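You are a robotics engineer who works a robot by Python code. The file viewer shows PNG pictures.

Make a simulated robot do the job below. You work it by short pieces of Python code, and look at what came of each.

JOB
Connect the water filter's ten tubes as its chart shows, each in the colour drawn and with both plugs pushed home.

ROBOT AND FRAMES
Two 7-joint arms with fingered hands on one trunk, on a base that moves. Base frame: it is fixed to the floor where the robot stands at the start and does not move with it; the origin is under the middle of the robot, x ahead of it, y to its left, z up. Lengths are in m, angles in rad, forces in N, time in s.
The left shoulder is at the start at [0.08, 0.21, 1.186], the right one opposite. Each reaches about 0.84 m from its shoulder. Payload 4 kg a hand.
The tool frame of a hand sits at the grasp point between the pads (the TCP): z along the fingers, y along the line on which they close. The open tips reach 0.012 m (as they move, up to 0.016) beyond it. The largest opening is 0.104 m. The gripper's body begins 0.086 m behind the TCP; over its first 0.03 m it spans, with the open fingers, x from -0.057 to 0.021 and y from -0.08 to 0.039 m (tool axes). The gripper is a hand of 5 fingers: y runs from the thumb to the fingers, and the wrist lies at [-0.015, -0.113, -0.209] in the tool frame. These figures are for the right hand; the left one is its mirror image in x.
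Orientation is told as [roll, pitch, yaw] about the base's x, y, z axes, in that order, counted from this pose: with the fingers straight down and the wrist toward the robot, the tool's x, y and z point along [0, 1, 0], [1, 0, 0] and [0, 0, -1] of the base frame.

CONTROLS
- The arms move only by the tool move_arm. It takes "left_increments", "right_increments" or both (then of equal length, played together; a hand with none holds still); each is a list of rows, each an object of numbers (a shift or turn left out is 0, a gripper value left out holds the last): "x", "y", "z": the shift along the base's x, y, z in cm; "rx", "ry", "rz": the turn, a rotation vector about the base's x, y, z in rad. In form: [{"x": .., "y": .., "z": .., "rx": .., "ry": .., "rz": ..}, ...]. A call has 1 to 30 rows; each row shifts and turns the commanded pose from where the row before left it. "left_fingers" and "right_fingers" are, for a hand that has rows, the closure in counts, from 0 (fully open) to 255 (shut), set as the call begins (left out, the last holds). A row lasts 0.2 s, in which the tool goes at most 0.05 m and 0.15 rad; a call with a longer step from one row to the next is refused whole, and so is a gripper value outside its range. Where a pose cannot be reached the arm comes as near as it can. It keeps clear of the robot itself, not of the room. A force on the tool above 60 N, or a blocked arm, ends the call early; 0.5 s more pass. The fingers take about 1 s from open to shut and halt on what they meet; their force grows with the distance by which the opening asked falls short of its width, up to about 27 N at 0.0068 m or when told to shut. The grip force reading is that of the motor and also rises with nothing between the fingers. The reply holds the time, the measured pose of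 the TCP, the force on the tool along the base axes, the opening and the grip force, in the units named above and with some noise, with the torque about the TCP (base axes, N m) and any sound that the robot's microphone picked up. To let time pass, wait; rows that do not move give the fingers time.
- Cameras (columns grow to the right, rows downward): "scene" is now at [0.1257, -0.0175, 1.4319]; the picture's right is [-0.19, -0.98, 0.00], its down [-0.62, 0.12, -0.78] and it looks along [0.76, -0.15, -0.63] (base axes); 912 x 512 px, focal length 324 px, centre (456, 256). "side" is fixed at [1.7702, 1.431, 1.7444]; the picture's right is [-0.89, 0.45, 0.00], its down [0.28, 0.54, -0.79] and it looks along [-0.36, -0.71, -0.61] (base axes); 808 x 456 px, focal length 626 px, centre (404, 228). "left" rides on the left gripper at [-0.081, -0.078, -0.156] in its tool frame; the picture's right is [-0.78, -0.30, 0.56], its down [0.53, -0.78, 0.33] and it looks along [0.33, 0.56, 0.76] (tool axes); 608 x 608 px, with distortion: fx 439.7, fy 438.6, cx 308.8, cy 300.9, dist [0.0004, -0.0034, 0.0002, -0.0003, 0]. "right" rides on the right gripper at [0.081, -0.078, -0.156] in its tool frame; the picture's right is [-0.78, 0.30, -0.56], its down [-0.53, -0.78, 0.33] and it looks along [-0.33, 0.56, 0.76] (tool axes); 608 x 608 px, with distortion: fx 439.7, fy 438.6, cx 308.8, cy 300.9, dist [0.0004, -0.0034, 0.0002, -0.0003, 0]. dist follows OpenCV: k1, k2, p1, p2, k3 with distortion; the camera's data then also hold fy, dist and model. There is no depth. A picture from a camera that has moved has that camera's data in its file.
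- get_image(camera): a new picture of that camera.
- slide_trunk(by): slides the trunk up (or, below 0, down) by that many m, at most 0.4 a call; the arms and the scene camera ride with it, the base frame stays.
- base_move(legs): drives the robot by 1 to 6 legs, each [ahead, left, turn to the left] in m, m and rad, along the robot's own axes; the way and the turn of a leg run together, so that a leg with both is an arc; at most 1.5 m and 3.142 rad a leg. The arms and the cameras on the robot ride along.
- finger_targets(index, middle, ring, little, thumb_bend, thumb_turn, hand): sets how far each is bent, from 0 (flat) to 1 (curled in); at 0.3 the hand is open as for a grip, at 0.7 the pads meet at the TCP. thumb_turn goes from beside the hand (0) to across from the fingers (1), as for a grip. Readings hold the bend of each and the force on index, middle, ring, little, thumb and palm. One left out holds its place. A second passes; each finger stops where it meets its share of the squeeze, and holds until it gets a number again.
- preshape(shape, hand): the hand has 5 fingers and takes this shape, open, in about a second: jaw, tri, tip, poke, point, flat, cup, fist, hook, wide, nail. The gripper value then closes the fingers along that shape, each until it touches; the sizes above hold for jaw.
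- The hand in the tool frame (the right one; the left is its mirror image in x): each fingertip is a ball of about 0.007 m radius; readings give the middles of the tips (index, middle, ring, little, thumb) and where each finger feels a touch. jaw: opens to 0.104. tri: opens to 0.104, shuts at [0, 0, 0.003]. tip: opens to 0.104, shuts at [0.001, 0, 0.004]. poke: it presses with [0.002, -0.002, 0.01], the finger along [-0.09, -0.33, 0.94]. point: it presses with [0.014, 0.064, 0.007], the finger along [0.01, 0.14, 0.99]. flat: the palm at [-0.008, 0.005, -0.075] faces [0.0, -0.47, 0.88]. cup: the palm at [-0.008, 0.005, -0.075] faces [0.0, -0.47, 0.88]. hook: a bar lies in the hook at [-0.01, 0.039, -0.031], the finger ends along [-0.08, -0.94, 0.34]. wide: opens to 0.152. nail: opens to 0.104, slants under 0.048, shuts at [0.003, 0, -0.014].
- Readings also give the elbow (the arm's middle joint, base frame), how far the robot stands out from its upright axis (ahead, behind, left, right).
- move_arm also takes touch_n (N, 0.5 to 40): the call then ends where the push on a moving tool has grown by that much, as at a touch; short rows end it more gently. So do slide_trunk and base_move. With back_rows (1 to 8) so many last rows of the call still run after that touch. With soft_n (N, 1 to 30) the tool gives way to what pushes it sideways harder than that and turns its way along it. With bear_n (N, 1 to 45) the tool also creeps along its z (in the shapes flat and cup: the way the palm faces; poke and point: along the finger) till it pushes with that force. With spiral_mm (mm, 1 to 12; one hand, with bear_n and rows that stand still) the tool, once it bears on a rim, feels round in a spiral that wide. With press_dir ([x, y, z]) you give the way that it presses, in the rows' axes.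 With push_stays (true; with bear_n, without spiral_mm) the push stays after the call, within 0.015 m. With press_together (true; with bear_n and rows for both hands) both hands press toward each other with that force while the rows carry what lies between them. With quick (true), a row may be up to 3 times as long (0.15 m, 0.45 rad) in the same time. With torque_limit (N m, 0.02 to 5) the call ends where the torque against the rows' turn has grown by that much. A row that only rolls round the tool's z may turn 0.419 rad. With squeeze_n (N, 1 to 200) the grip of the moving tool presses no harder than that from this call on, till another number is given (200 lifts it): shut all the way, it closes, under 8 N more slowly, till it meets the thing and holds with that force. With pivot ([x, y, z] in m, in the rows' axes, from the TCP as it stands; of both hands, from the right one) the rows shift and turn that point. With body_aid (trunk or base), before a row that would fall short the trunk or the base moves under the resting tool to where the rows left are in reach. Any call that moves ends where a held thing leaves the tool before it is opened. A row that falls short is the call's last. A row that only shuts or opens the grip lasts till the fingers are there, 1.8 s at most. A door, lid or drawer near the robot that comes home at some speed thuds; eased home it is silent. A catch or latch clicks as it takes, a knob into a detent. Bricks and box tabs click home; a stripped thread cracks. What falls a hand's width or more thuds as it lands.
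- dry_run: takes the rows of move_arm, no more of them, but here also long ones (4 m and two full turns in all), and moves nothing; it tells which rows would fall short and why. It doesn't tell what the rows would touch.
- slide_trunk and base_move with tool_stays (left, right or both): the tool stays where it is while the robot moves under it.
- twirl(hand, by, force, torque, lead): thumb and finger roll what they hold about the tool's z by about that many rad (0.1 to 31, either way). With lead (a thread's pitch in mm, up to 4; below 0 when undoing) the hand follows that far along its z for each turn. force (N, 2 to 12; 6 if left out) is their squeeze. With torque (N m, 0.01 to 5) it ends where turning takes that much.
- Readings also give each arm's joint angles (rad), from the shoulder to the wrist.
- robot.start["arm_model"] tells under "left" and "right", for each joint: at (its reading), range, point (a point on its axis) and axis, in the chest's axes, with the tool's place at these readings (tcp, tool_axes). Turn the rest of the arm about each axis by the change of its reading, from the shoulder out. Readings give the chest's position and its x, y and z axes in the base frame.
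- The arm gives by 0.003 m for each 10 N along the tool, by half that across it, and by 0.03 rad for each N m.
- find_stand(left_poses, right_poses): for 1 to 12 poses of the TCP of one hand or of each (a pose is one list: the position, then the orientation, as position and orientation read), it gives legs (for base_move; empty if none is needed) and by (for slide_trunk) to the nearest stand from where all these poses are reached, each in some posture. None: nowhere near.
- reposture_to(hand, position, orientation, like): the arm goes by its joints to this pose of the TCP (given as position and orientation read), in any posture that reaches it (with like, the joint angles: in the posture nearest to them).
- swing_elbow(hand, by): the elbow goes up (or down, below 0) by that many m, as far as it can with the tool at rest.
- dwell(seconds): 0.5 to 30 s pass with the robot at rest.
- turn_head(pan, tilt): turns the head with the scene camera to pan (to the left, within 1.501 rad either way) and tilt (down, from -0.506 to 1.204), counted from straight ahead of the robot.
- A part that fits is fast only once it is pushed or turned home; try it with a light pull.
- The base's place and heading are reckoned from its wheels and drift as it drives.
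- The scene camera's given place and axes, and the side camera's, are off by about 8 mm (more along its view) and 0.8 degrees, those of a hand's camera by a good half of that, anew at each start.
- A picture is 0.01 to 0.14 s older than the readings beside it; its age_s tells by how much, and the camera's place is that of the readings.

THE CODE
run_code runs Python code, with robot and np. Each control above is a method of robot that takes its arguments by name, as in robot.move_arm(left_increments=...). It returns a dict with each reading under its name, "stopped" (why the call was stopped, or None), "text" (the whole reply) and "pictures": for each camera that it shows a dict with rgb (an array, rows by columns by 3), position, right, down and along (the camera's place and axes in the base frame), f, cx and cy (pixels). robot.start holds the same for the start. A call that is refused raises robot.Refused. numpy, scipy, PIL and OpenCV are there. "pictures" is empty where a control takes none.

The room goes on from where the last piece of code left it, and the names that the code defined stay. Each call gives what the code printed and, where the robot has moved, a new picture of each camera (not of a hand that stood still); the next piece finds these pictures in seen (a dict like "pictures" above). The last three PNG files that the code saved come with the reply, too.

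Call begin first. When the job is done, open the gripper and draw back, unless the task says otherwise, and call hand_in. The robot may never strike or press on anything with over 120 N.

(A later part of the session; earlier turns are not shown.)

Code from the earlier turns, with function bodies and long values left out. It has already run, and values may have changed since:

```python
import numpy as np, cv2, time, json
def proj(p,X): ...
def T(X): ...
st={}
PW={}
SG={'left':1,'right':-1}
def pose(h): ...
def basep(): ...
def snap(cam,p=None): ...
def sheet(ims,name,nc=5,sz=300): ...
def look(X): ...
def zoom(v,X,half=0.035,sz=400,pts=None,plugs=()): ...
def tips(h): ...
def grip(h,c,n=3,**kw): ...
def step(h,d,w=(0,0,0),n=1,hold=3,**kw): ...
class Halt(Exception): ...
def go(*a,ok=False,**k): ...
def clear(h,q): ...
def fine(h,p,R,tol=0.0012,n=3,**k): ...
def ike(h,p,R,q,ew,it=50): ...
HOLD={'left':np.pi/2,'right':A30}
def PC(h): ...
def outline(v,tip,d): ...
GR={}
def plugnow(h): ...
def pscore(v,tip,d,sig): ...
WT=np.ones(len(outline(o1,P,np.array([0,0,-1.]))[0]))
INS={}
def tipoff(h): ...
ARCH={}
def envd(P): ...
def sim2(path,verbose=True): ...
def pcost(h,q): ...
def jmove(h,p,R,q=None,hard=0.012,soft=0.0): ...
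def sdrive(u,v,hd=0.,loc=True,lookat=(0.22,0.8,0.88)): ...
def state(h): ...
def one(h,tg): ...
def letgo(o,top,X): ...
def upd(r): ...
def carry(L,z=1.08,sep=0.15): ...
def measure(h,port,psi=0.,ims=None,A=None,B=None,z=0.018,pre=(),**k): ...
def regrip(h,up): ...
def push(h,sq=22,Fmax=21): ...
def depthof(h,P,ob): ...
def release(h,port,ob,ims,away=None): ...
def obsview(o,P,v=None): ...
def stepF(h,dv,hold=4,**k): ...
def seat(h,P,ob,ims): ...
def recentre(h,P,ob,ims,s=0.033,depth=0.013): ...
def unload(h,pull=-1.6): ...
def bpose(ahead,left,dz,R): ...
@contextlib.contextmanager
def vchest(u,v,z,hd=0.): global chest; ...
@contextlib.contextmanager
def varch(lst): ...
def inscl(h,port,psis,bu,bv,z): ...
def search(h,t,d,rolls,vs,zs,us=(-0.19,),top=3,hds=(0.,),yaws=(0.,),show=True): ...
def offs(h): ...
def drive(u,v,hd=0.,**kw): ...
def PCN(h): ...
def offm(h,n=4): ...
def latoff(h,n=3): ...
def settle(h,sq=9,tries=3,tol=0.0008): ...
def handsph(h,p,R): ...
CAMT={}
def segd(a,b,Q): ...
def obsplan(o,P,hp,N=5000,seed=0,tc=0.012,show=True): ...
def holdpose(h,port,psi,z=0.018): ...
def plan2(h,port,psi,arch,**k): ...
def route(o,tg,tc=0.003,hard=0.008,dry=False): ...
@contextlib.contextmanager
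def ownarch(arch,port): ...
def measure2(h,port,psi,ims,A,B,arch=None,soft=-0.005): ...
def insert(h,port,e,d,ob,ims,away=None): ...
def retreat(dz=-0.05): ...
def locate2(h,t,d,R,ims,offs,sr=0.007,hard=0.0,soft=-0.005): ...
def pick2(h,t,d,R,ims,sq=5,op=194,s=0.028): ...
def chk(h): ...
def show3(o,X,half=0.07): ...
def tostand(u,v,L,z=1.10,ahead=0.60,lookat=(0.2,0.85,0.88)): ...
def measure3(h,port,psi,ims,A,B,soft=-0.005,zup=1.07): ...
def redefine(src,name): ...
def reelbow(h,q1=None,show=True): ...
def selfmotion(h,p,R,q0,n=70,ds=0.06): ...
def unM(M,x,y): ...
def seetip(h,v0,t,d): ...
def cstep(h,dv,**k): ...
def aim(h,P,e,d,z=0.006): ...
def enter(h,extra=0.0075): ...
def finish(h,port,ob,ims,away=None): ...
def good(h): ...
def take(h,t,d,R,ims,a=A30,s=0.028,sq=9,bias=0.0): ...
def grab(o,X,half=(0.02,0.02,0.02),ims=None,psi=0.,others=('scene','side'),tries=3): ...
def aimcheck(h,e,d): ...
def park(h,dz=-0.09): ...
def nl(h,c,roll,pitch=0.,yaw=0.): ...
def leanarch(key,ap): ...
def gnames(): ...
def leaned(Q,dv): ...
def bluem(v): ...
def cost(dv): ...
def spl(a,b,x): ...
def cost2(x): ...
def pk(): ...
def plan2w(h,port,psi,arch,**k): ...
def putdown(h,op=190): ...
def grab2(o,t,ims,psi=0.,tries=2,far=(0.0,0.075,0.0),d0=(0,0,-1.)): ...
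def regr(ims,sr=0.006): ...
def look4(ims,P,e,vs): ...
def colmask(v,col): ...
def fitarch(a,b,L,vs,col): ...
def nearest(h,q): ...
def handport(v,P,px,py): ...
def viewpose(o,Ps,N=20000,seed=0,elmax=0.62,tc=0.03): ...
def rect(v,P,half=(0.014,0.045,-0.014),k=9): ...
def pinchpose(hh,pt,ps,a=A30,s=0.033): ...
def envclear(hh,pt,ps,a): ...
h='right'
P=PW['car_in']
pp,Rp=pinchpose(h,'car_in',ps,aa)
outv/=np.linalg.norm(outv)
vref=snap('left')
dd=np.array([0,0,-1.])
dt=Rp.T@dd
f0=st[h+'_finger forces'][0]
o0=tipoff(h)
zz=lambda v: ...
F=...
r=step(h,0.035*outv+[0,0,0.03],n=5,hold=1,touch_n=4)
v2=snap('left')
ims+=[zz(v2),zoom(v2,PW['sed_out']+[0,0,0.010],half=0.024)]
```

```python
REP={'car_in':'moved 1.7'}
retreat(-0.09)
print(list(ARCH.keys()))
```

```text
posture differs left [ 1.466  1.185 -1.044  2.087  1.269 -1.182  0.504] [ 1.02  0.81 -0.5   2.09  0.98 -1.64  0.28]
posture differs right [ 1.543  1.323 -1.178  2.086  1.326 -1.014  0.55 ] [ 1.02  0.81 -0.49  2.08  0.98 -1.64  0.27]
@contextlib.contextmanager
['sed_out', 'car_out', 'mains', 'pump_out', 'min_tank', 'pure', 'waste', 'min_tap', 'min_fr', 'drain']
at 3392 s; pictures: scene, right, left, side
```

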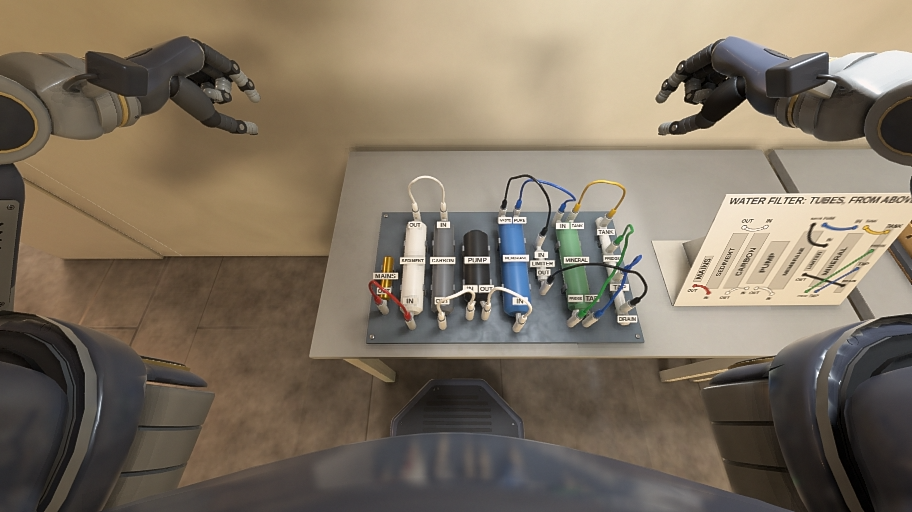

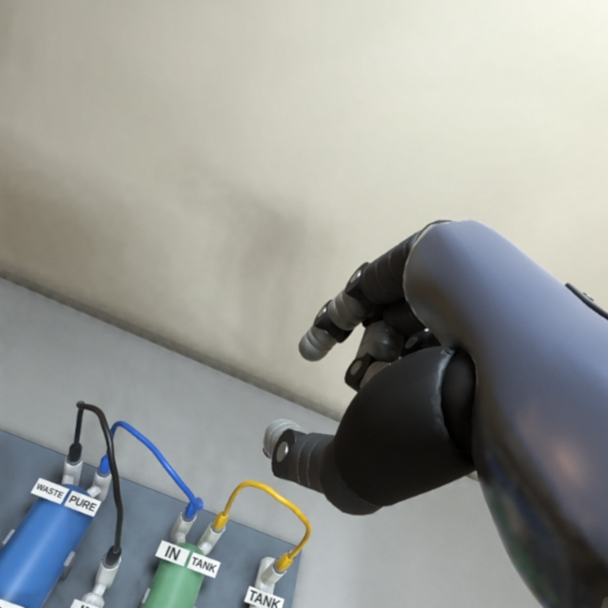

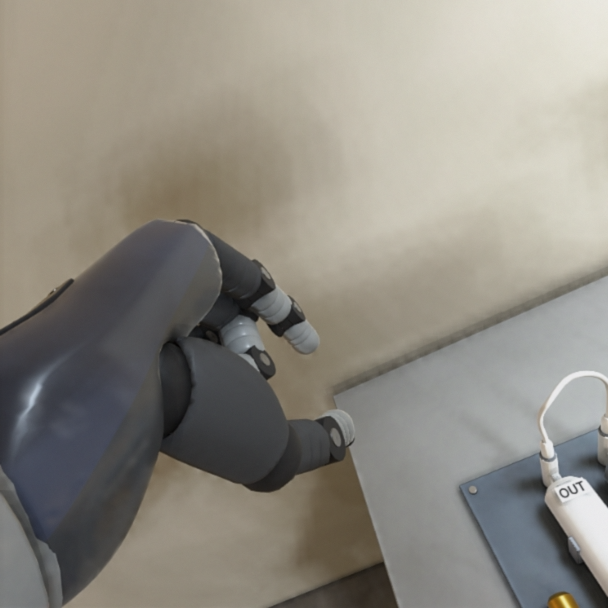

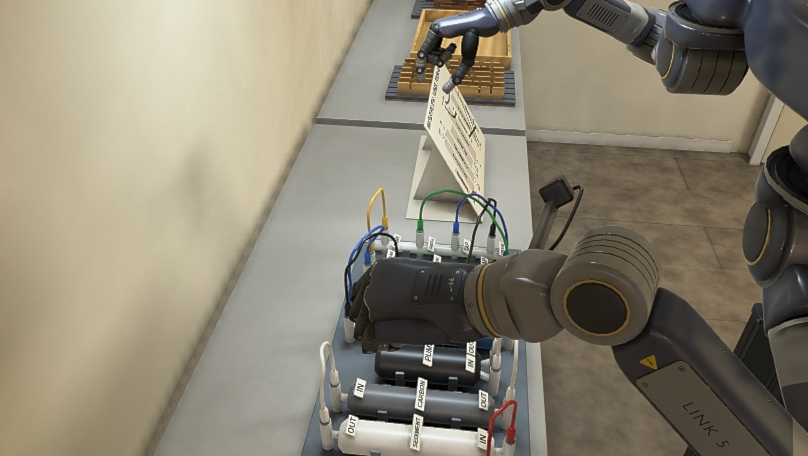

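```python
import time
t0=time.time()
OPT={}
for pt in PW:
    L_=[]
    for hh in SG:
        for ps_ in np.arange(-1.5,1.51,0.15):
            for a_ in (0.52,0.62,0.72):
                e_=envclear(hh,pt,ps_,a_)
                L_.append((float(min(e_[0],0.03))+0.5*float(min(e_[2],0.005)),hh,round(float(ps_),2),a_,e_))
    L_.sort(key=lambda z:-z[0]);OPT[pt]=L_
    bl=[z for z in L_ if z[1]=='left'][0];br=[z for z in L_ if z[1]=='right'][0]
    print(pt,'L',bl[2:4],float(bl[4][0]),bl[4][1],float(bl[4][2]),'| R',br[2:4],float(br[4][0]),br[4][1],float(br[4][2]))
print(time.time()-t0)
```

```text
mains L (-1.5, 0.72) 0.031 mains 0.005 | R (1.5, 0.72) 0.03 mains 0.005
sed_in L (1.2, 0.72) 0.03 mains 0.005 | R (-1.5, 0.72) 0.027 car_out 0.005
sed_out L (-1.5, 0.72) 0.03 sed_out 0.005 | R (-1.5, 0.72) 0.029 sed_out 0.005
car_in L (1.5, 0.72) 0.029 sed_out 0.005 | R (-1.2, 0.72) 0.03 sed_out 0.005
car_out L (1.5, 0.72) 0.029 mains 0.005 | R (-1.5, 0.72) 0.03 car_out 0.005
pump_in L (-1.05, 0.72) 0.018 car_out 0.005 | R (1.5, 0.72) 0.007 pump_out 0.005
pump_out L (-1.5, 0.72) 0.007 car_out 0.005 | R (-1.35, 0.72) 0.017 car_out 0.005
mem_in L (1.2, 0.72) 0.03 pump_out 0.005 | R (-1.5, 0.72) 0.03 pump_out 0.005
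waste L (-0.0, 0.72) 0.03 waste 0.005 | R (1.5, 0.72) 0.005 pure 0.005
pure L (-1.5, 0.72) 0.011 waste 0.005 | R (0.9, 0.72) 0.021 min_tank 0.005
lim_in L (-0.15, 0.72) 0.028 waste 0.005 | R (-1.35, 0.52) 0.017 waste 0.005
lim_out L (-1.05, 0.72) 0.032 drain 0.005 | R (1.5, 0.62) 0.018 waste 0.005
min_fr L (0.45, 0.62) 0.031 min_fr 0.005 | R (-1.5, 0.72) -0.001 min_tap 0.005
min_tap L (1.5, 0.72) -0.001 min_fr 0.005 | R (-0.9, 0.72) 0.027 min_tap 0.005
tap L (-0.6, 0.72) 0.007 min_fr 0.005 | R (-0.0, 0.62) 0.03 min_tap 0.005
drain L (1.35, 0.72) 0.029 drain 0.005 | R (-1.5, 0.72) 0.031 drain 0.005
min_in L (-1.05, 0.72) 0.016 pure 0.005 | R (1.5, 0.72) 0.006 min_tank 0.005
min_tank L (-1.5, 0.72) 0.005 pure 0.005 | R (0.9, 0.72) 0.022 pure 0.005
fridge L (-0.3, 0.72) 0.017 min_fr 0.005 | R (-0.0, 0.72) 0.031 min_fr 0.005
tank L (-1.5, 0.72) 0.027 min_tank 0.005 | R (-0.0, 0.72) 0.032 min_tank 0.005
4.782784938812256
at 3392 s; pictures: none, as the robot has not moved
```

```python
def stands(hh,pt,ps,a,us,vs,zs,hds=(0.,),top=3):
    p,R=pinchpose(hh,pt,ps,a);out=[]
    for u in us:
      for v in vs:
        for z in zs:
          for hd in hds:
            with vchest(u,v,z,hd):
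                q,e=ike(hh,p,R,[0.5,0.7,-0.7,1.8,0.5,-1.4,0.3],np.array((0.4,0.45,-0.8))*[1,SG[hh],1],it=30)
                if e<0.001 and q[3]>0.6: out.append((round(float(pcost(hh,q)),3),u,v,z,hd,clear(hh,q).round(3),q.round(2)))
    out.sort(key=lambda z:z[0]);print(pt,hh,ps,a,envclear(hh,pt,ps,a),len(out))
    for o_ in out[:top]: print('  ',o_)
    return out
t0=time.time()
for pt,hh in (('car_out','left'),('car_out','right'),('sed_in','left'),('pump_in','left')):
    print(pt,hh,[(z[2],z[3],float(z[4][0])) for z in sorted(OPT[pt],key=lambda z:z[2]) if z[1]==hh and z[3]==0.62])
s1=stands('left','pump_in',-1.05,0.65,(-0.5,-0.42,-0.34),(0.8,0.9,1.0,1.1),(1.38,))
s2=stands('left','sed_in',0.9,0.62,(-0.5,-0.42,-0.34),(0.55,0.65,0.75,0.85),(1.38,))
s3=stands('left','car_out',1.05,0.62,(-0.5,-0.42,-0.34),(0.5,0.6,0.7,0.8),(1.38,))
print(time.time()-t0)
```

```text
car_out left [(-1.5, 0.62, 0.019), (-1.35, 0.62, 0.018), (-1.2, 0.62, 0.014), (-1.05, 0.62, -0.001), (-0.9, 0.62, -0.016), (-0.75, 0.62, -0.03), (-0.6, 0.62, -0.035), (-0.45, 0.62, -0.032), (-0.3, 0.62, -0.041), (-0.15, 0.62, -0.04), (-0.0, 0.62, -0.031), (0.15, 0.62, -0.02), (0.3, 0.62, -0.013), (0.45, 0.62, -0.007), (0.6, 0.62, 0.001), (0.75, 0.62, 0.009), (0.9, 0.62, 0.018), (1.05, 0.62, 0.02), (1.2, 0.62, 0.022), (1.35, 0.62, 0.023), (1.5, 0.62, 0.023)]
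car_out right [(-1.5, 0.62, 0.023), (-1.35, 0.62, 0.023), (-1.2, 0.62, 0.023), (-1.05, 0.62, 0.021), (-0.9, 0.62, 0.018), (-0.75, 0.62, 0.016), (-0.6, 0.62, 0.015), (-0.45, 0.62, 0.007), (-0.3, 0.62, -0.002), (-0.15, 0.62, -0.009), (-0.0, 0.62, -0.015), (0.15, 0.62, -0.023), (0.3, 0.62, -0.033), (0.45, 0.62, -0.043), (0.6, 0.62, -0.042), (0.75, 0.62, -0.033), (0.9, 0.62, -0.023), (1.05, 0.62, -0.013), (1.2, 0.62, -0.003), (1.35, 0.62, 0.007), (1.5, 0.62, 0.01)]
sed_in left [(-1.5, 0.62, 0.01), (-1.35, 0.62, -0.0), (-1.2, 0.62, -0.011), (-1.05, 0.62, -0.021), (-0.9, 0.62, -0.032), (-0.75, 0.62, -0.041), (-0.6, 0.62, -0.041), (-0.45, 0.62, -0.031), (-0.3, 0.62, -0.021), (-0.15, 0.62, -0.01), (-0.0, 0.62, -0.004), (0.15, 0.62, 0.004), (0.3, 0.62, 0.012), (0.45, 0.62, 0.02), (0.6, 0.62, 0.021), (0.75, 0.62, 0.022), (0.9, 0.62, 0.022), (1.05, 0.62, 0.023), (1.2, 0.62, 0.023), (1.35, 0.62, 0.024), (1.5, 0.62, 0.024)]
pump_in left [(-1.5, 0.62, 0.005), (-1.35, 0.62, 0.009), (-1.2, 0.62, 0.014), (-1.05, 0.62, 0.016), (-0.9, 0.62, 0.005), (-0.75, 0.62, -0.006), (-0.6, 0.62, -0.006), (-0.45, 0.62, -0.009), (-0.3, 0.62, -0.019), (-0.15, 0.62, -0.029), (-0.0, 0.62, -0.039), (0.15, 0.62, -0.045), (0.3, 0.62, -0.037), (0.45, 0.62, -0.027), (0.6, 0.62, -0.017), (0.75, 0.62, -0.012), (0.9, 0.62, -0.005), (1.05, 0.62, 0.003), (1.2, 0.62, 0.012), (1.35, 0.62, 0.013), (1.5, 0.62, 0.007)]
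pump_in left -1.05 0.65 (np.float64(0.016), 'car_out', np.float64(0.005)) 4
   (0.251, -0.34, 1.0, 1.38, 0.0, array([0.096, 0.01 , 0.483, 0.448, 0.01 ]), array([ 0.29,  0.71, -1.17,  0.8 ,  1.66, -1.1 , -0.75]))
   (0.271, -0.34, 0.9, 1.38, 0.0, array([0.096, 0.01 , 0.483, 0.448, 0.007]), array([ 0.55,  0.7 , -1.18,  0.83,  1.61, -1.27, -0.87]))
   (0.282, -0.34, 0.8, 1.38, 0.0, array([0.096, 0.01 , 0.483, 0.448, 0.006]), array([ 0.67,  0.7 , -1.  ,  0.73,  1.48, -1.49, -1.05]))
sed_in left 0.9 0.62 (np.float64(0.022), 'mains', np.float64(0.005)) 11
   (0.158, -0.5, 0.65, 1.38, 0.0, array([0.098, 0.016, 0.632, 0.57 , 0.012]), array([ 1.06,  0.49, -0.73,  0.97,  0.65, -0.53,  0.44]))
   (0.158, -0.42, 0.55, 1.38, 0.0, array([0.098, 0.016, 0.565, 0.57 , 0.012]), array([ 0.86,  0.49,  0.2 ,  0.88,  0.69, -0.84, -0.28]))
   (0.195, -0.34, 0.55, 1.38, 0.0, array([0.098, 0.016, 0.493, 0.57 , 0.012]), array([ 0.77,  0.37,  0.56,  1.08,  0.65, -1.05, -0.46]))
car_out left 1.05 0.62 (np.float64(0.02), 'mains', np.float64(0.005)) 12
   (0.124, -0.5, 0.5, 1.38, 0.0, array([0.098, 0.019, 0.552, 0.577, 0.012]), array([ 0.91,  0.56, -0.36,  0.79,  0.59, -0.52,  0.35]))
   (0.144, -0.42, 0.5, 1.38, 0.0, array([0.098, 0.019, 0.546, 0.577, 0.012]), array([ 0.99,  0.34, -0.16,  1.08,  0.61, -0.68,  0.11]))
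   (0.165, -0.5, 0.6, 1.38, 0.0, array([0.098, 0.019, 0.552, 0.577, 0.012]), array([ 1.21,  0.5 , -1.14,  1.1 ,  0.21, -0.51,  1.19]))
1.4475197792053223
at 3392 s; pictures: none, as the robot has not moved
```

```python
RP={}
def rp_pre(hh,pt,ps_,a_,back=0.035,up=0.03,via=1.14):
    pp_,Rp_=pinchpose(hh,pt,ps_,a_);ov=-Rp_[:,2]*[1,1,0];ov/=np.linalg.norm(ov);pre_=pp_+back*ov+[0,0,up]
    RP.update(h=hh,pt=pt,pp=pp_,R=Rp_,pre=pre_,a=a_)
    grip(hh,185,n=3)
    if via: jmove(hh,np.r_[pre_[:2],via],Rp_)
    b_=route(hh,(pre_,Rp_),dry=True);print('route',b_[0],len(b_[1]))
    return b_
def rp_fit(rng_=9):
    hh=RP['h'];P_=PW[RP['pt']];v=snap(hh);v['mask']=None;d=np.array([0,0,-1.])
    WT0=WT.copy();WT[:12]=0;WT[32:48]=0
    b=max(((a,b) for a in np.arange(-rng_,rng_+.1,0.5) for b in np.arange(-rng_,rng_+.1,0.5)),key=lambda z:pscore(v,P_+[z[0]*0.001,z[1]*0.001,-0.0155],d,1.0)-0.0002*(z[0]**2+z[1]**2));WT[:]=WT0
    RP['off']=np.array([b[0],b[1],0])*0.001;print('fit',b);RP['v']=v
    return zoom(v,P_+[0,0,0.015],half=0.035,plugs=[(P_+RP['off']+[0,0,-0.0155],d)],pts=[P_])
sdrive(-0.33,1.05,loc=False);look((0.15,1.0,0.88));print(basep())
b_=rp_pre('left','pump_in',-1.08,0.65)
sim2([one('left',(RP['pre'],RP['R'])),one('left',(RP['pp'],RP['R']))])
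for bk,up in ((0.035,0.03),(0.02,0.03),(0.02,0.015),(0.01,0.03),(0.03,0.05),(0.05,0.03),(0.05,0.06),(0.02,0.08),(0.04,0.1)):
    ov=-RP['R'][:,2]*[1,1,0];ov/=np.linalg.norm(ov);S,r=handsph('left',RP['pp']+bk*ov+[0,0,up],RP['R']);print(bk,up,(envd(S)-r[:,None]).min(0).round(3))
```

```text
[-0.332   1.0505 -0.0021]
route 0.03402058130025712 1
ik 0.0000 arms 0.238 tab/filt/chart/wall/tubes [0.126 0.04  0.497 0.412 0.034] span 0.000
ik 0.0000 arms 0.318 tab/filt/chart/wall/tubes [0.096 0.01  0.482 0.428 0.01 ] span 0.000
0.035 0.03 [0.121 0.035 0.497 0.412 0.027]
0.02 0.03 [0.121 0.035 0.491 0.425 0.013]
0.02 0.015 [0.106 0.02  0.49  0.425 0.01 ]
0.01 0.03 [0.121 0.035 0.488 0.434 0.006]
0.03 0.05 [0.141 0.055 0.496 0.417 0.021]
0.05 0.03 [0.121 0.035 0.503 0.399 0.041]
0.05 0.06 [0.151 0.065 0.505 0.399 0.04 ]
0.02 0.08 [0.171 0.085 0.495 0.425 0.01 ]
0.04 0.1 [0.191 0.105 0.504 0.408 0.03 ]
at 3399 s; pictures: scene, right, left, side
```

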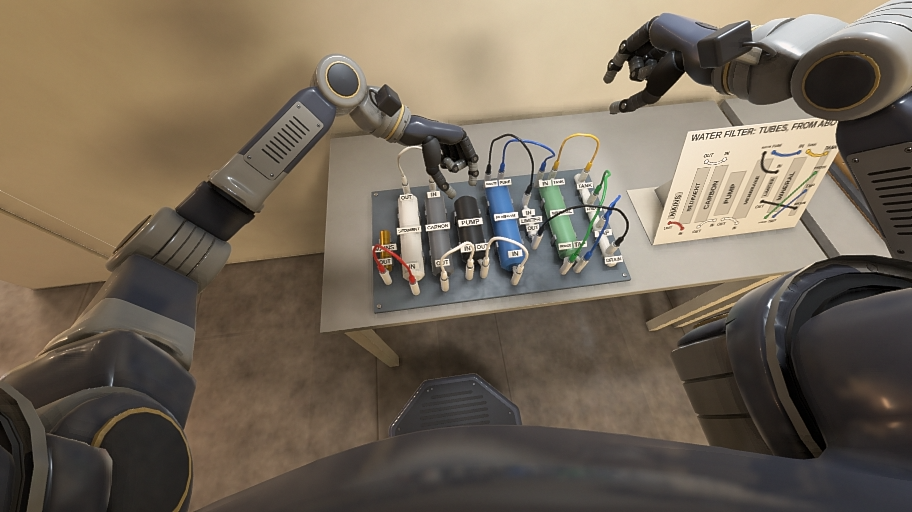

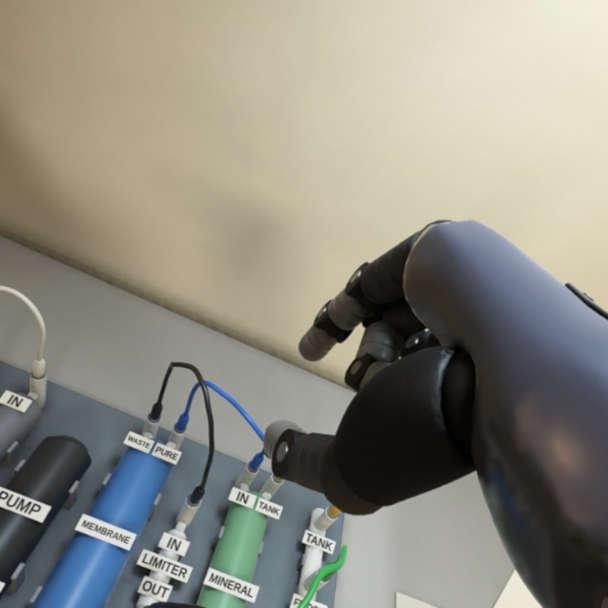

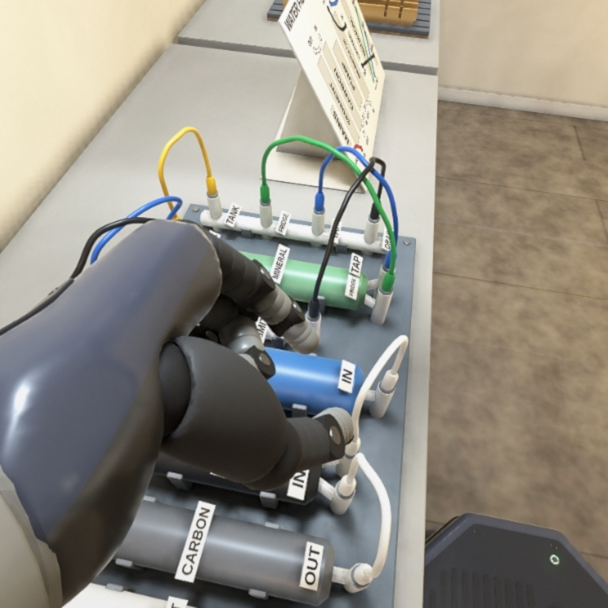

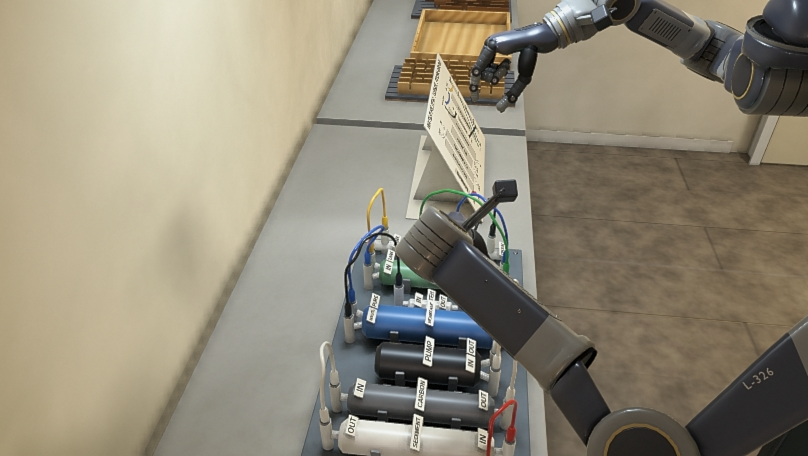

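```python
route('left',(RP['pre'],RP['R']))
im=rp_fit();v=RP['v']
full=v['rgb'].copy()
for nm in ('pump_in','pump_out','car_out','mem_in'):
    for w in proj(v,outline(v,PW[nm]+RP['off']+[0,0,-0.0155],dd)[0]): cv2.circle(full,(int(round(w[0])),int(round(w[1]))),1,(255,0,255),-1)
sheet([im,full],'a.png',nc=2,sz=608)
```

```text
fit (np.float64(-3.0), np.float64(-3.5))
at 3401 s; pictures: scene, left, side, a.png
```

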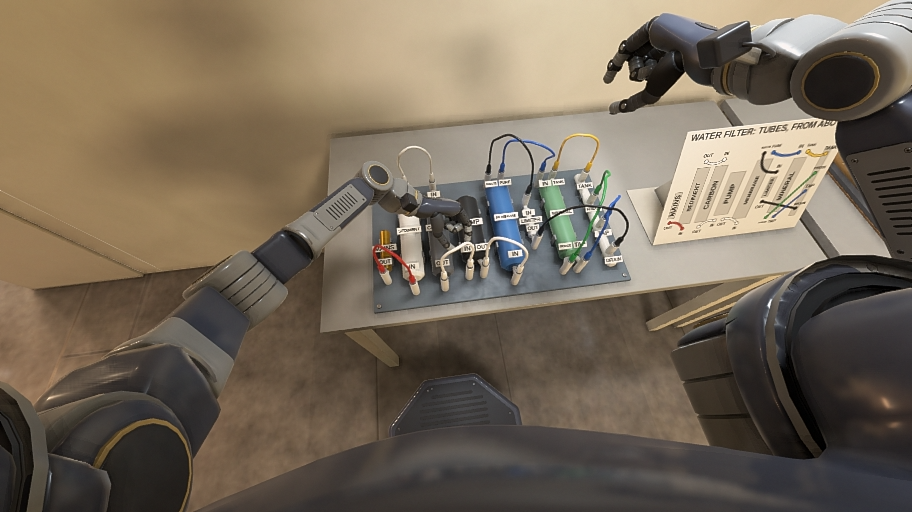

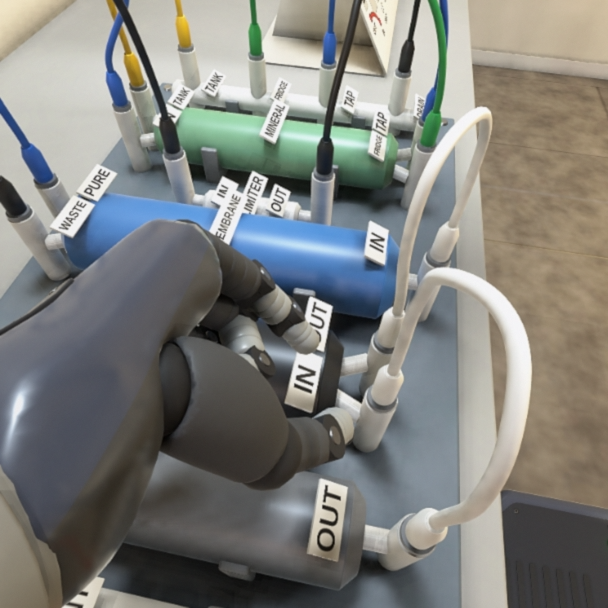

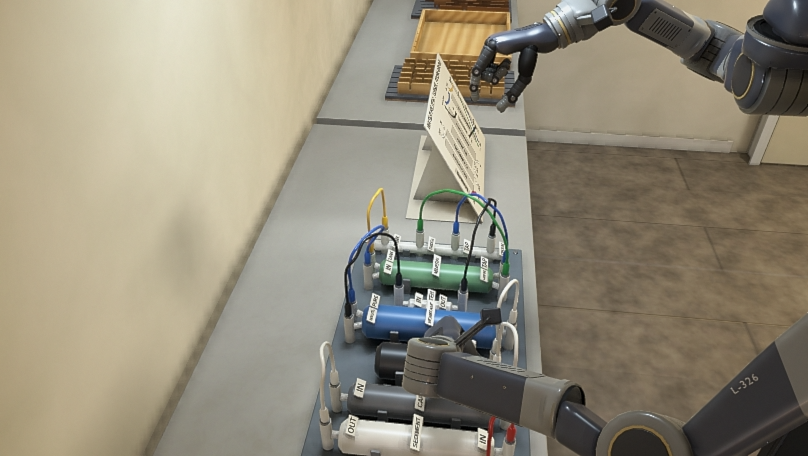

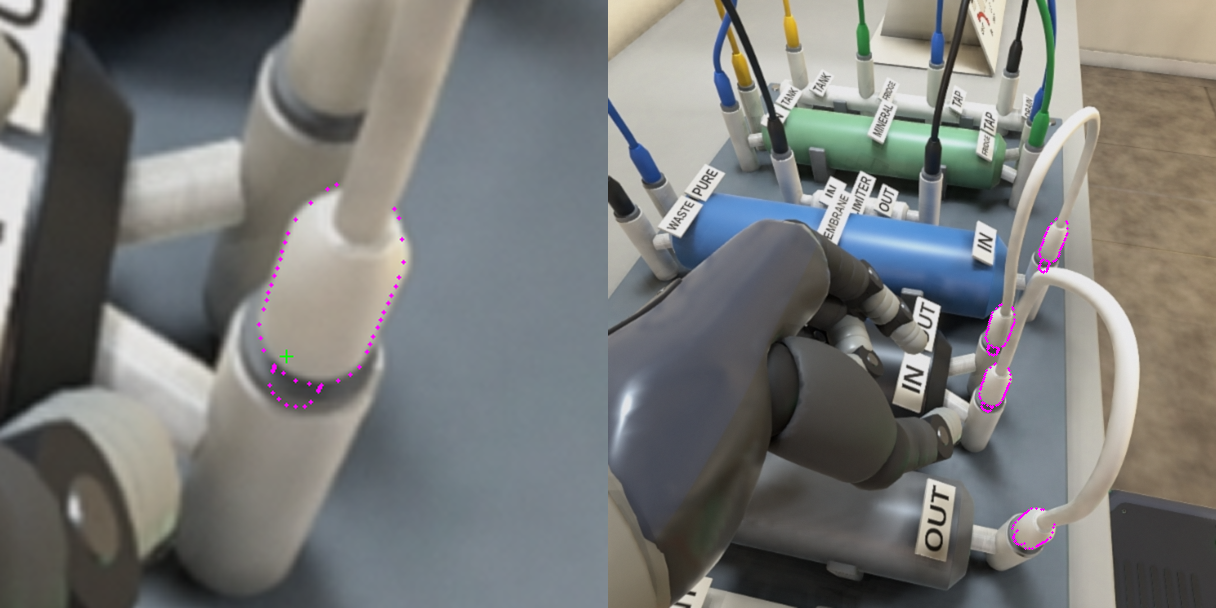

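```python
def rp_in():
    hh=RP['h'];P_=PW[RP['pt']];INS[hh]=P_+RP['off'];dt=RP['R'].T@dd;GR[hh]=(PC(hh)+0.033*dt,dt)
    r=go(**{hh:(RP['pp']+RP['off']+[0,0,0.001],RP['R'])},ds=0.008,hold=2,touch_n=3,quiet=True)
    if r['stopped']: raise Halt(r['stopped'])
    ims=[];recentre(hh,P_,None,ims,depth=0.015);state(hh);return ims
def rp_press(Fm=14,ob=None):
    hh=RP['h'];P_=PW[RP['pt']]
    grip(hh,255,n=5,squeeze_n=22);state(hh);f0=st[hh+'_finger forces'][0];o0=tipoff(hh);F=np.zeros(3)
    if f0<8: raise Halt('weak pinch')
    for i in range(12):
        lat=np.clip(F[:2]*0.0003,-0.0006,0.0006)*(np.abs(F[:2])>1.5)
        F,s_=stepF(hh,np.r_[lat,-0.0015],hold=3);o_=tipoff(hh);print((o_*1000).round(1),F.round(1),round(st[hh+'_finger forces'][0]),s_)
        if F[2]>Fm or o_[2]<-0.0215 or st[hh+'_finger forces'][0]<0.5*f0 or np.linalg.norm((o_-o0)[:2])>0.004: break
    unload(hh);grip(hh,185,n=3)
def rp_out():
    hh=RP['h'];r=go(**{hh:(RP['pre']+RP['off'],RP['R'])},ds=0.01,hold=2,touch_n=4,quiet=True)
    if r['stopped']: raise Halt(r['stopped'])
    r=go(**{hh:(RP['pre'],RP['R'])},hold=3,quiet=True)
    P_=PW[RP['pt']]+RP['off'];return [zoom(RP['v'],P_+[0,0,0.012],half=0.024),zoom(snap(hh),P_+[0,0,0.012],half=0.024)]
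ims=rp_in();sheet(ims,'a.png',nc=1,sz=500)
```

```text
recentre [2.4, 1.2, 2.3, 0.4]
left 3408 gap 0.0297 ff 0.0 0.0 touch []
at 3408 s; pictures: scene, left, side, a.png
```

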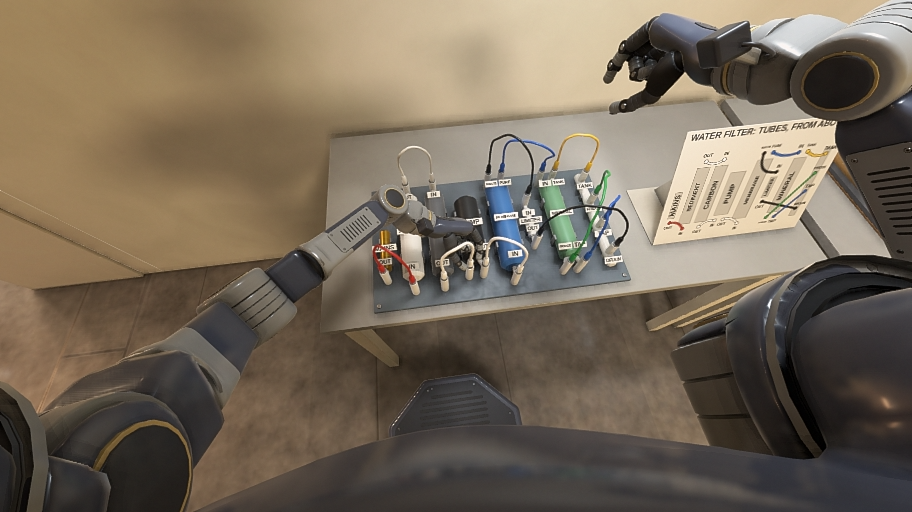

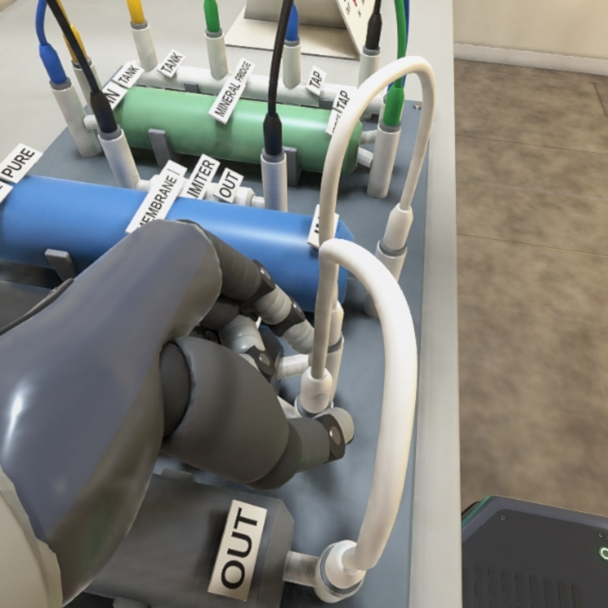

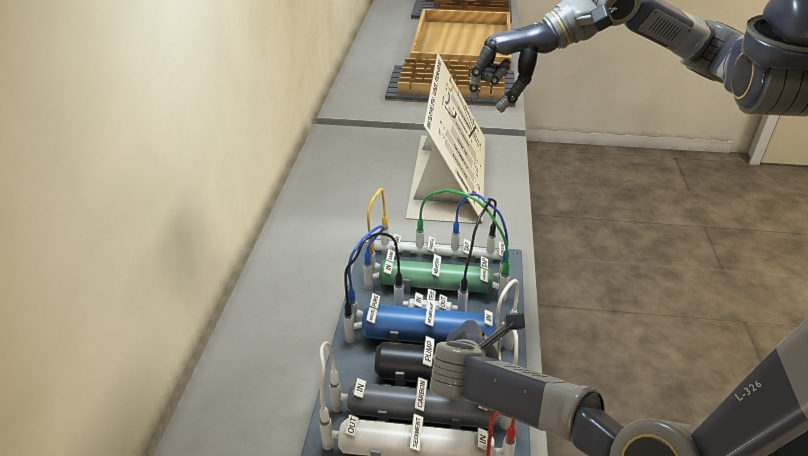

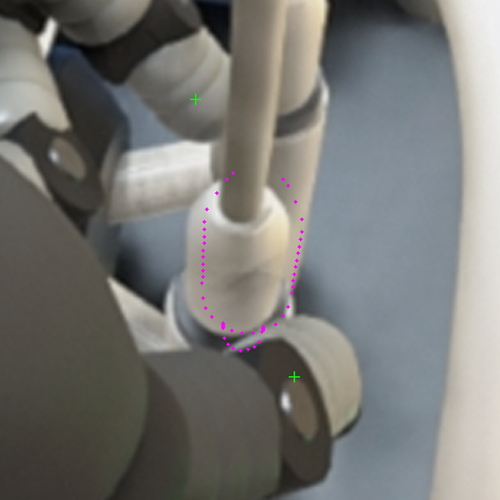

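```python
def rp_nudge(mm):
    hh=RP['h'];p,R=pose(hh);v=snap(hh);n=np.cross(dd,R[:,1]);n/=np.linalg.norm(n)
    if n@v['right']<0:n=-n
    if mm: fine(hh,p+mm*0.001*n,R,tol=0.0007,ds=0.004,n=3)
    v=snap(hh);t=plugnow(hh)[0];print((pose(hh)[0]-p)@n*1000,tipoff(hh)*1000)
    return zoom(v,t-0.03*dd,plugs=[(t,dd)],pts=tips(hh)[[0,4]],sz=500)
sheet([rp_nudge(-2.0)],'a.png',nc=1,sz=500)
```

```text
-3.747775629018749 [  1.0464   1.3484 -11.3087]
at 3410 s; pictures: scene, side, a.png
```

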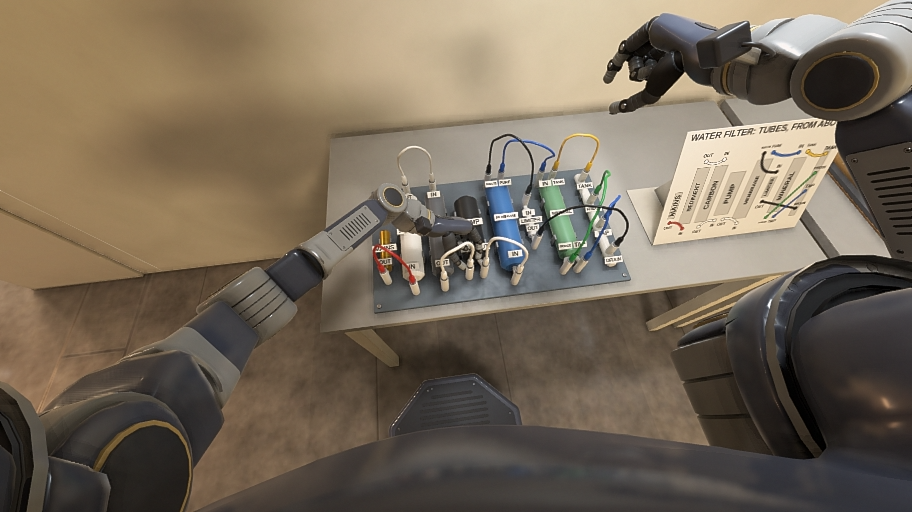

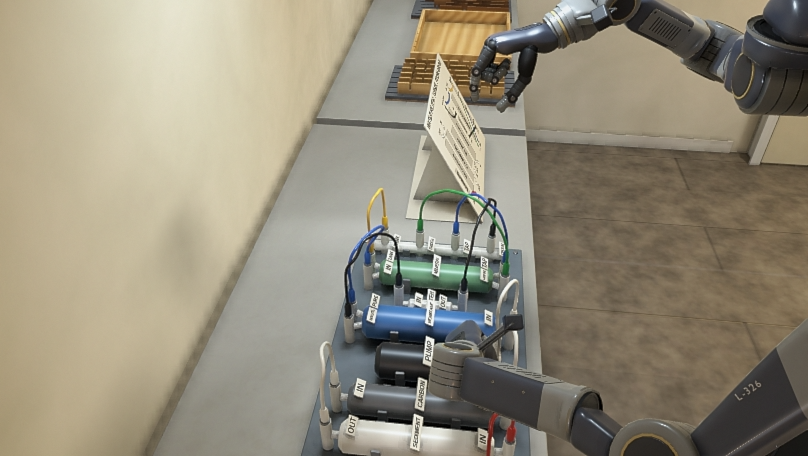

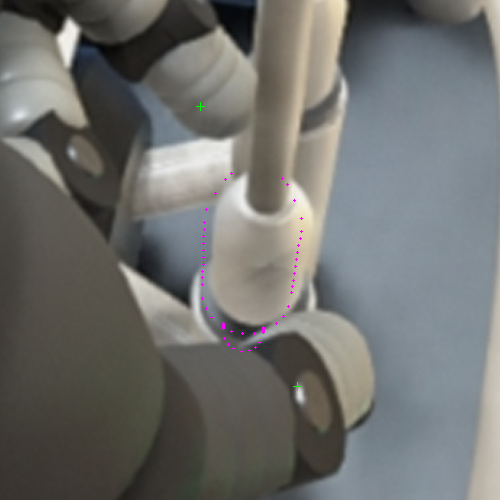

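```python
def rp_creep(tgt,N=8):
    hh=RP['h'];R=pose(hh)[1];n=np.cross(dd,R[:,1]);n/=np.linalg.norm(n);log=[]
    for i in range(N):
        e=tgt-tipoff(hh);log.append((round(float(e@n)*1000,1),round(float(e[2])*1000,1)))
        if abs(e@n)<0.0007 and abs(e[2])<0.0013 and np.linalg.norm(e)<0.0025: break
        step(hh,0.45*e,hold=3)
    print(log);v=snap(hh);t=plugnow(hh)[0]
    return zoom(v,t-0.03*dd,plugs=[(t,dd)],pts=tips(hh)[[0,4]],sz=500)
def rp_n():
    hh=RP['h'];R=pose(hh)[1];n=np.cross(dd,R[:,1]);n/=np.linalg.norm(n)
    return n if n@(R@CAMT[hh][1][:,0])>0 else -n
tg_=tipoff('left')+0.0016*rp_n();tg_[2]=-0.015
sheet([rp_creep(tg_)],'a.png',nc=1,sz=500)
```

```text
[(1.6, -3.7), (-0.8, 0.0), (1.8, 0.8), (-0.1, -0.5)]
at 3412 s; pictures: scene, side, a.png
```

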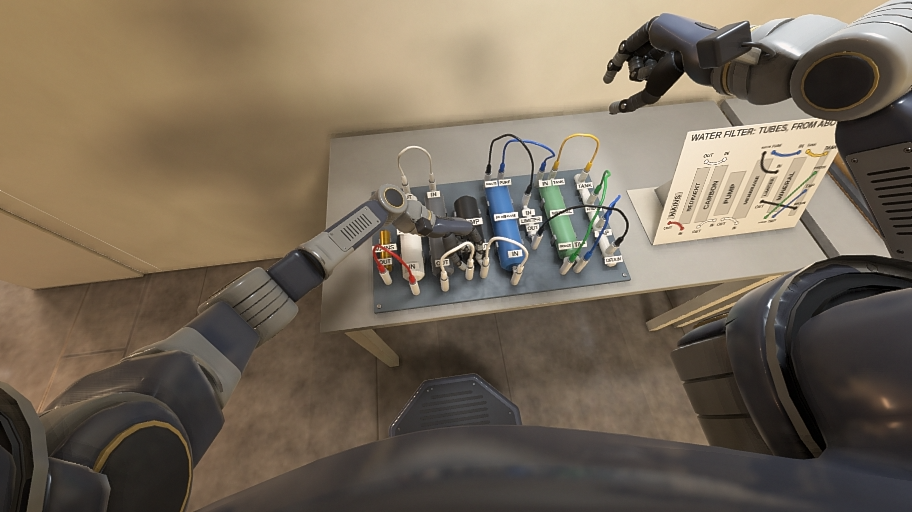

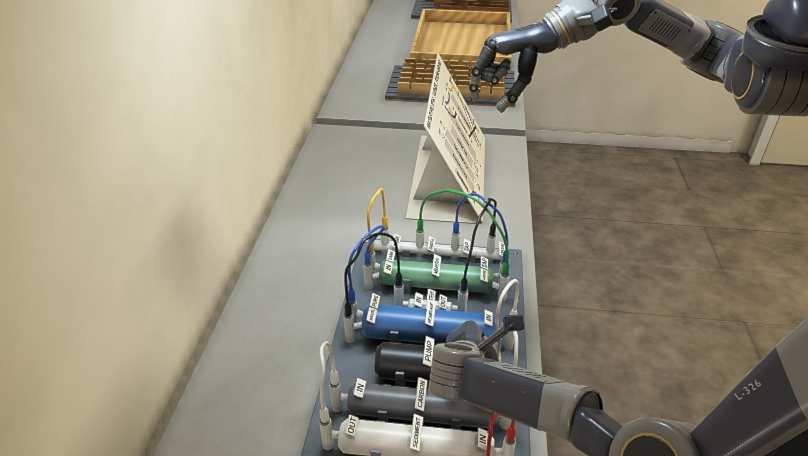

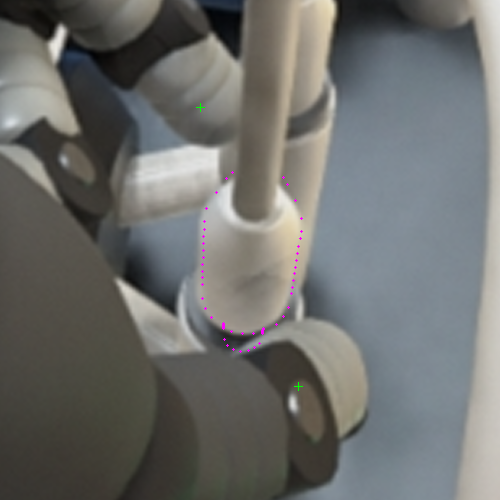

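```python
rp_press()
sheet(rp_out(),'a.png',nc=2,sz=500)
```

```text
left 3415 gap 0.0094 ff 8.3 8.4 touch [[0.0, 0.0063, 0.0036], [0.0013, -0.0075, 0.0025]]
[ -2.7  -0.9 -15.7] [-2.1  0.3  1.9] 19 []
[ -2.8  -1.1 -16. ] [-1.9 -0.1  3.9] 20 []
[ -1.7  -0.3 -16.7] [-2.5  1.8  7.4] 19 []
[ -1.9  -0.5 -17.2] [-1.6  0.9  9.8] 19 []
[ -2.5  -1.2 -18.1] [-2.1  0.4 11. ] 19 []
[ -3.1  -1.6 -19.8] [-1.7  0.6 11. ] 19 []
[ -4.5  -0.9 -21.9] [-2.   0.6 11.9] 19 []
 unload [8.7, 3.7, 2.4, -0.2]
at 3431 s; pictures: scene, left, side, a.png
```

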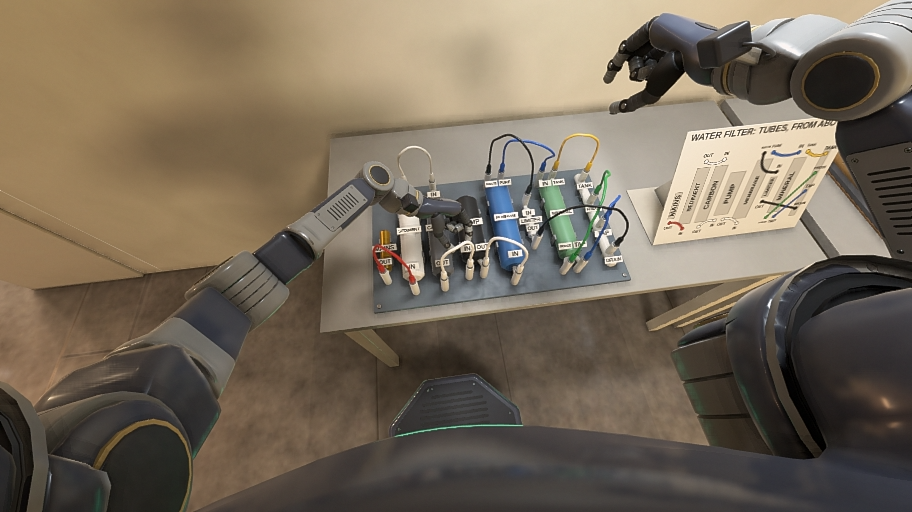

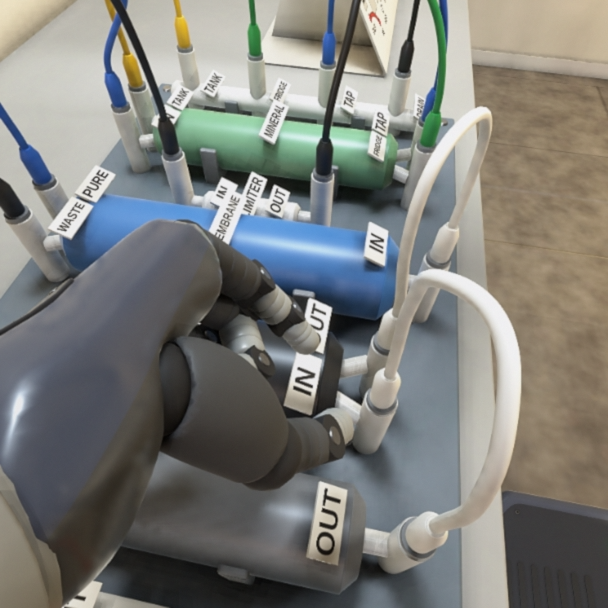

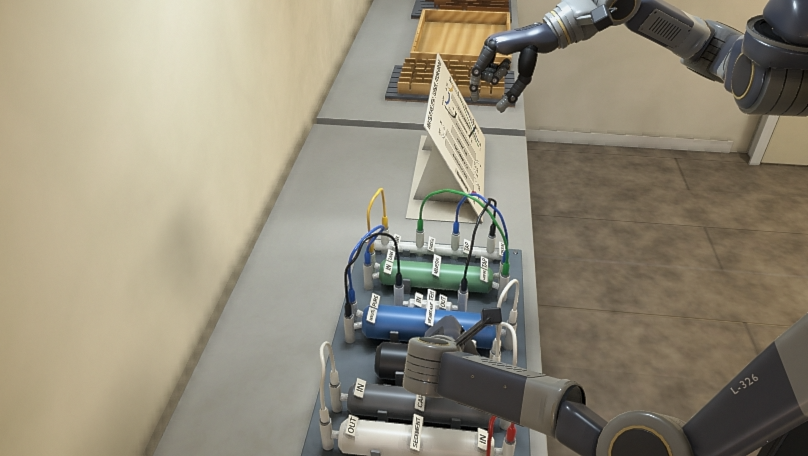

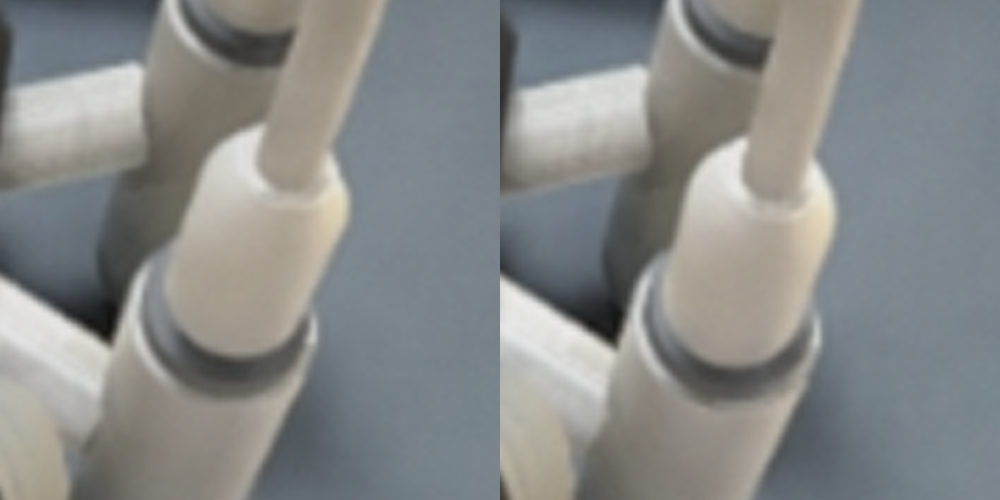

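```python
REP['pump_in']='moved ~1'
retreat(-0.09)
sdrive(-0.48,0.55,loc=False);look((0.1,1.03,0.88));print(basep())
b_=rp_pre('left','car_out',1.05,0.62)
sim2([one('left',(RP['pre'],RP['R'])),one('left',(RP['pp'],RP['R']))])
```

```text
posture differs left [ 1.475  1.189 -1.056  2.089  1.274 -1.168  0.499] [ 1.02  0.81 -0.49  2.08  0.99 -1.65  0.27]
posture differs right [ 1.534  1.283 -1.134  2.093  1.321 -1.068  0.532] [ 1.02  0.81 -0.49  2.09  0.98 -1.65  0.27]
[-0.4841  0.5531  0.0059]
Traceback (most recent call last):
  File "code312", line 5, in <module>
    b_=rp_pre('left','car_out',1.05,0.62)
  File "code306", line 7, in rp_pre
    if via: jmove(hh,np.r_[pre_[:2],via],Rp_)
            ~~~~~^^^^^^^^^^^^^^^^^^^^^^^^^^^^
  File "code59", line 28, in jmove
    r=repost(h,*((p,R) if k==n else (x,Rk)),qk)
  File "code14", line 12, in repost
    return upd(robot.reposture_to(hand=h,position=[float(x) for x in W2B(p)],orientation=[float(x) for x in rpy(Rz(FR['th'])@R)],like=[float(x) for x in like]))
               ~~~~~~~~~~~~~~~~~~^^^^^^^^^^^^^^^^^^^^^^^^^^^^^^^^^^^^^^^^^^^^^^^^^^^^^^^^^^^^^^^^^^^^^^^^^^^^^^^^^^^^^^^^^^^^^^^^^^^^^^^^^^^^^^^^^^^^^^^^^^^^^^
Refused: it found no way there; nothing moved
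at 3443 s; pictures: scene, right, left, side
```

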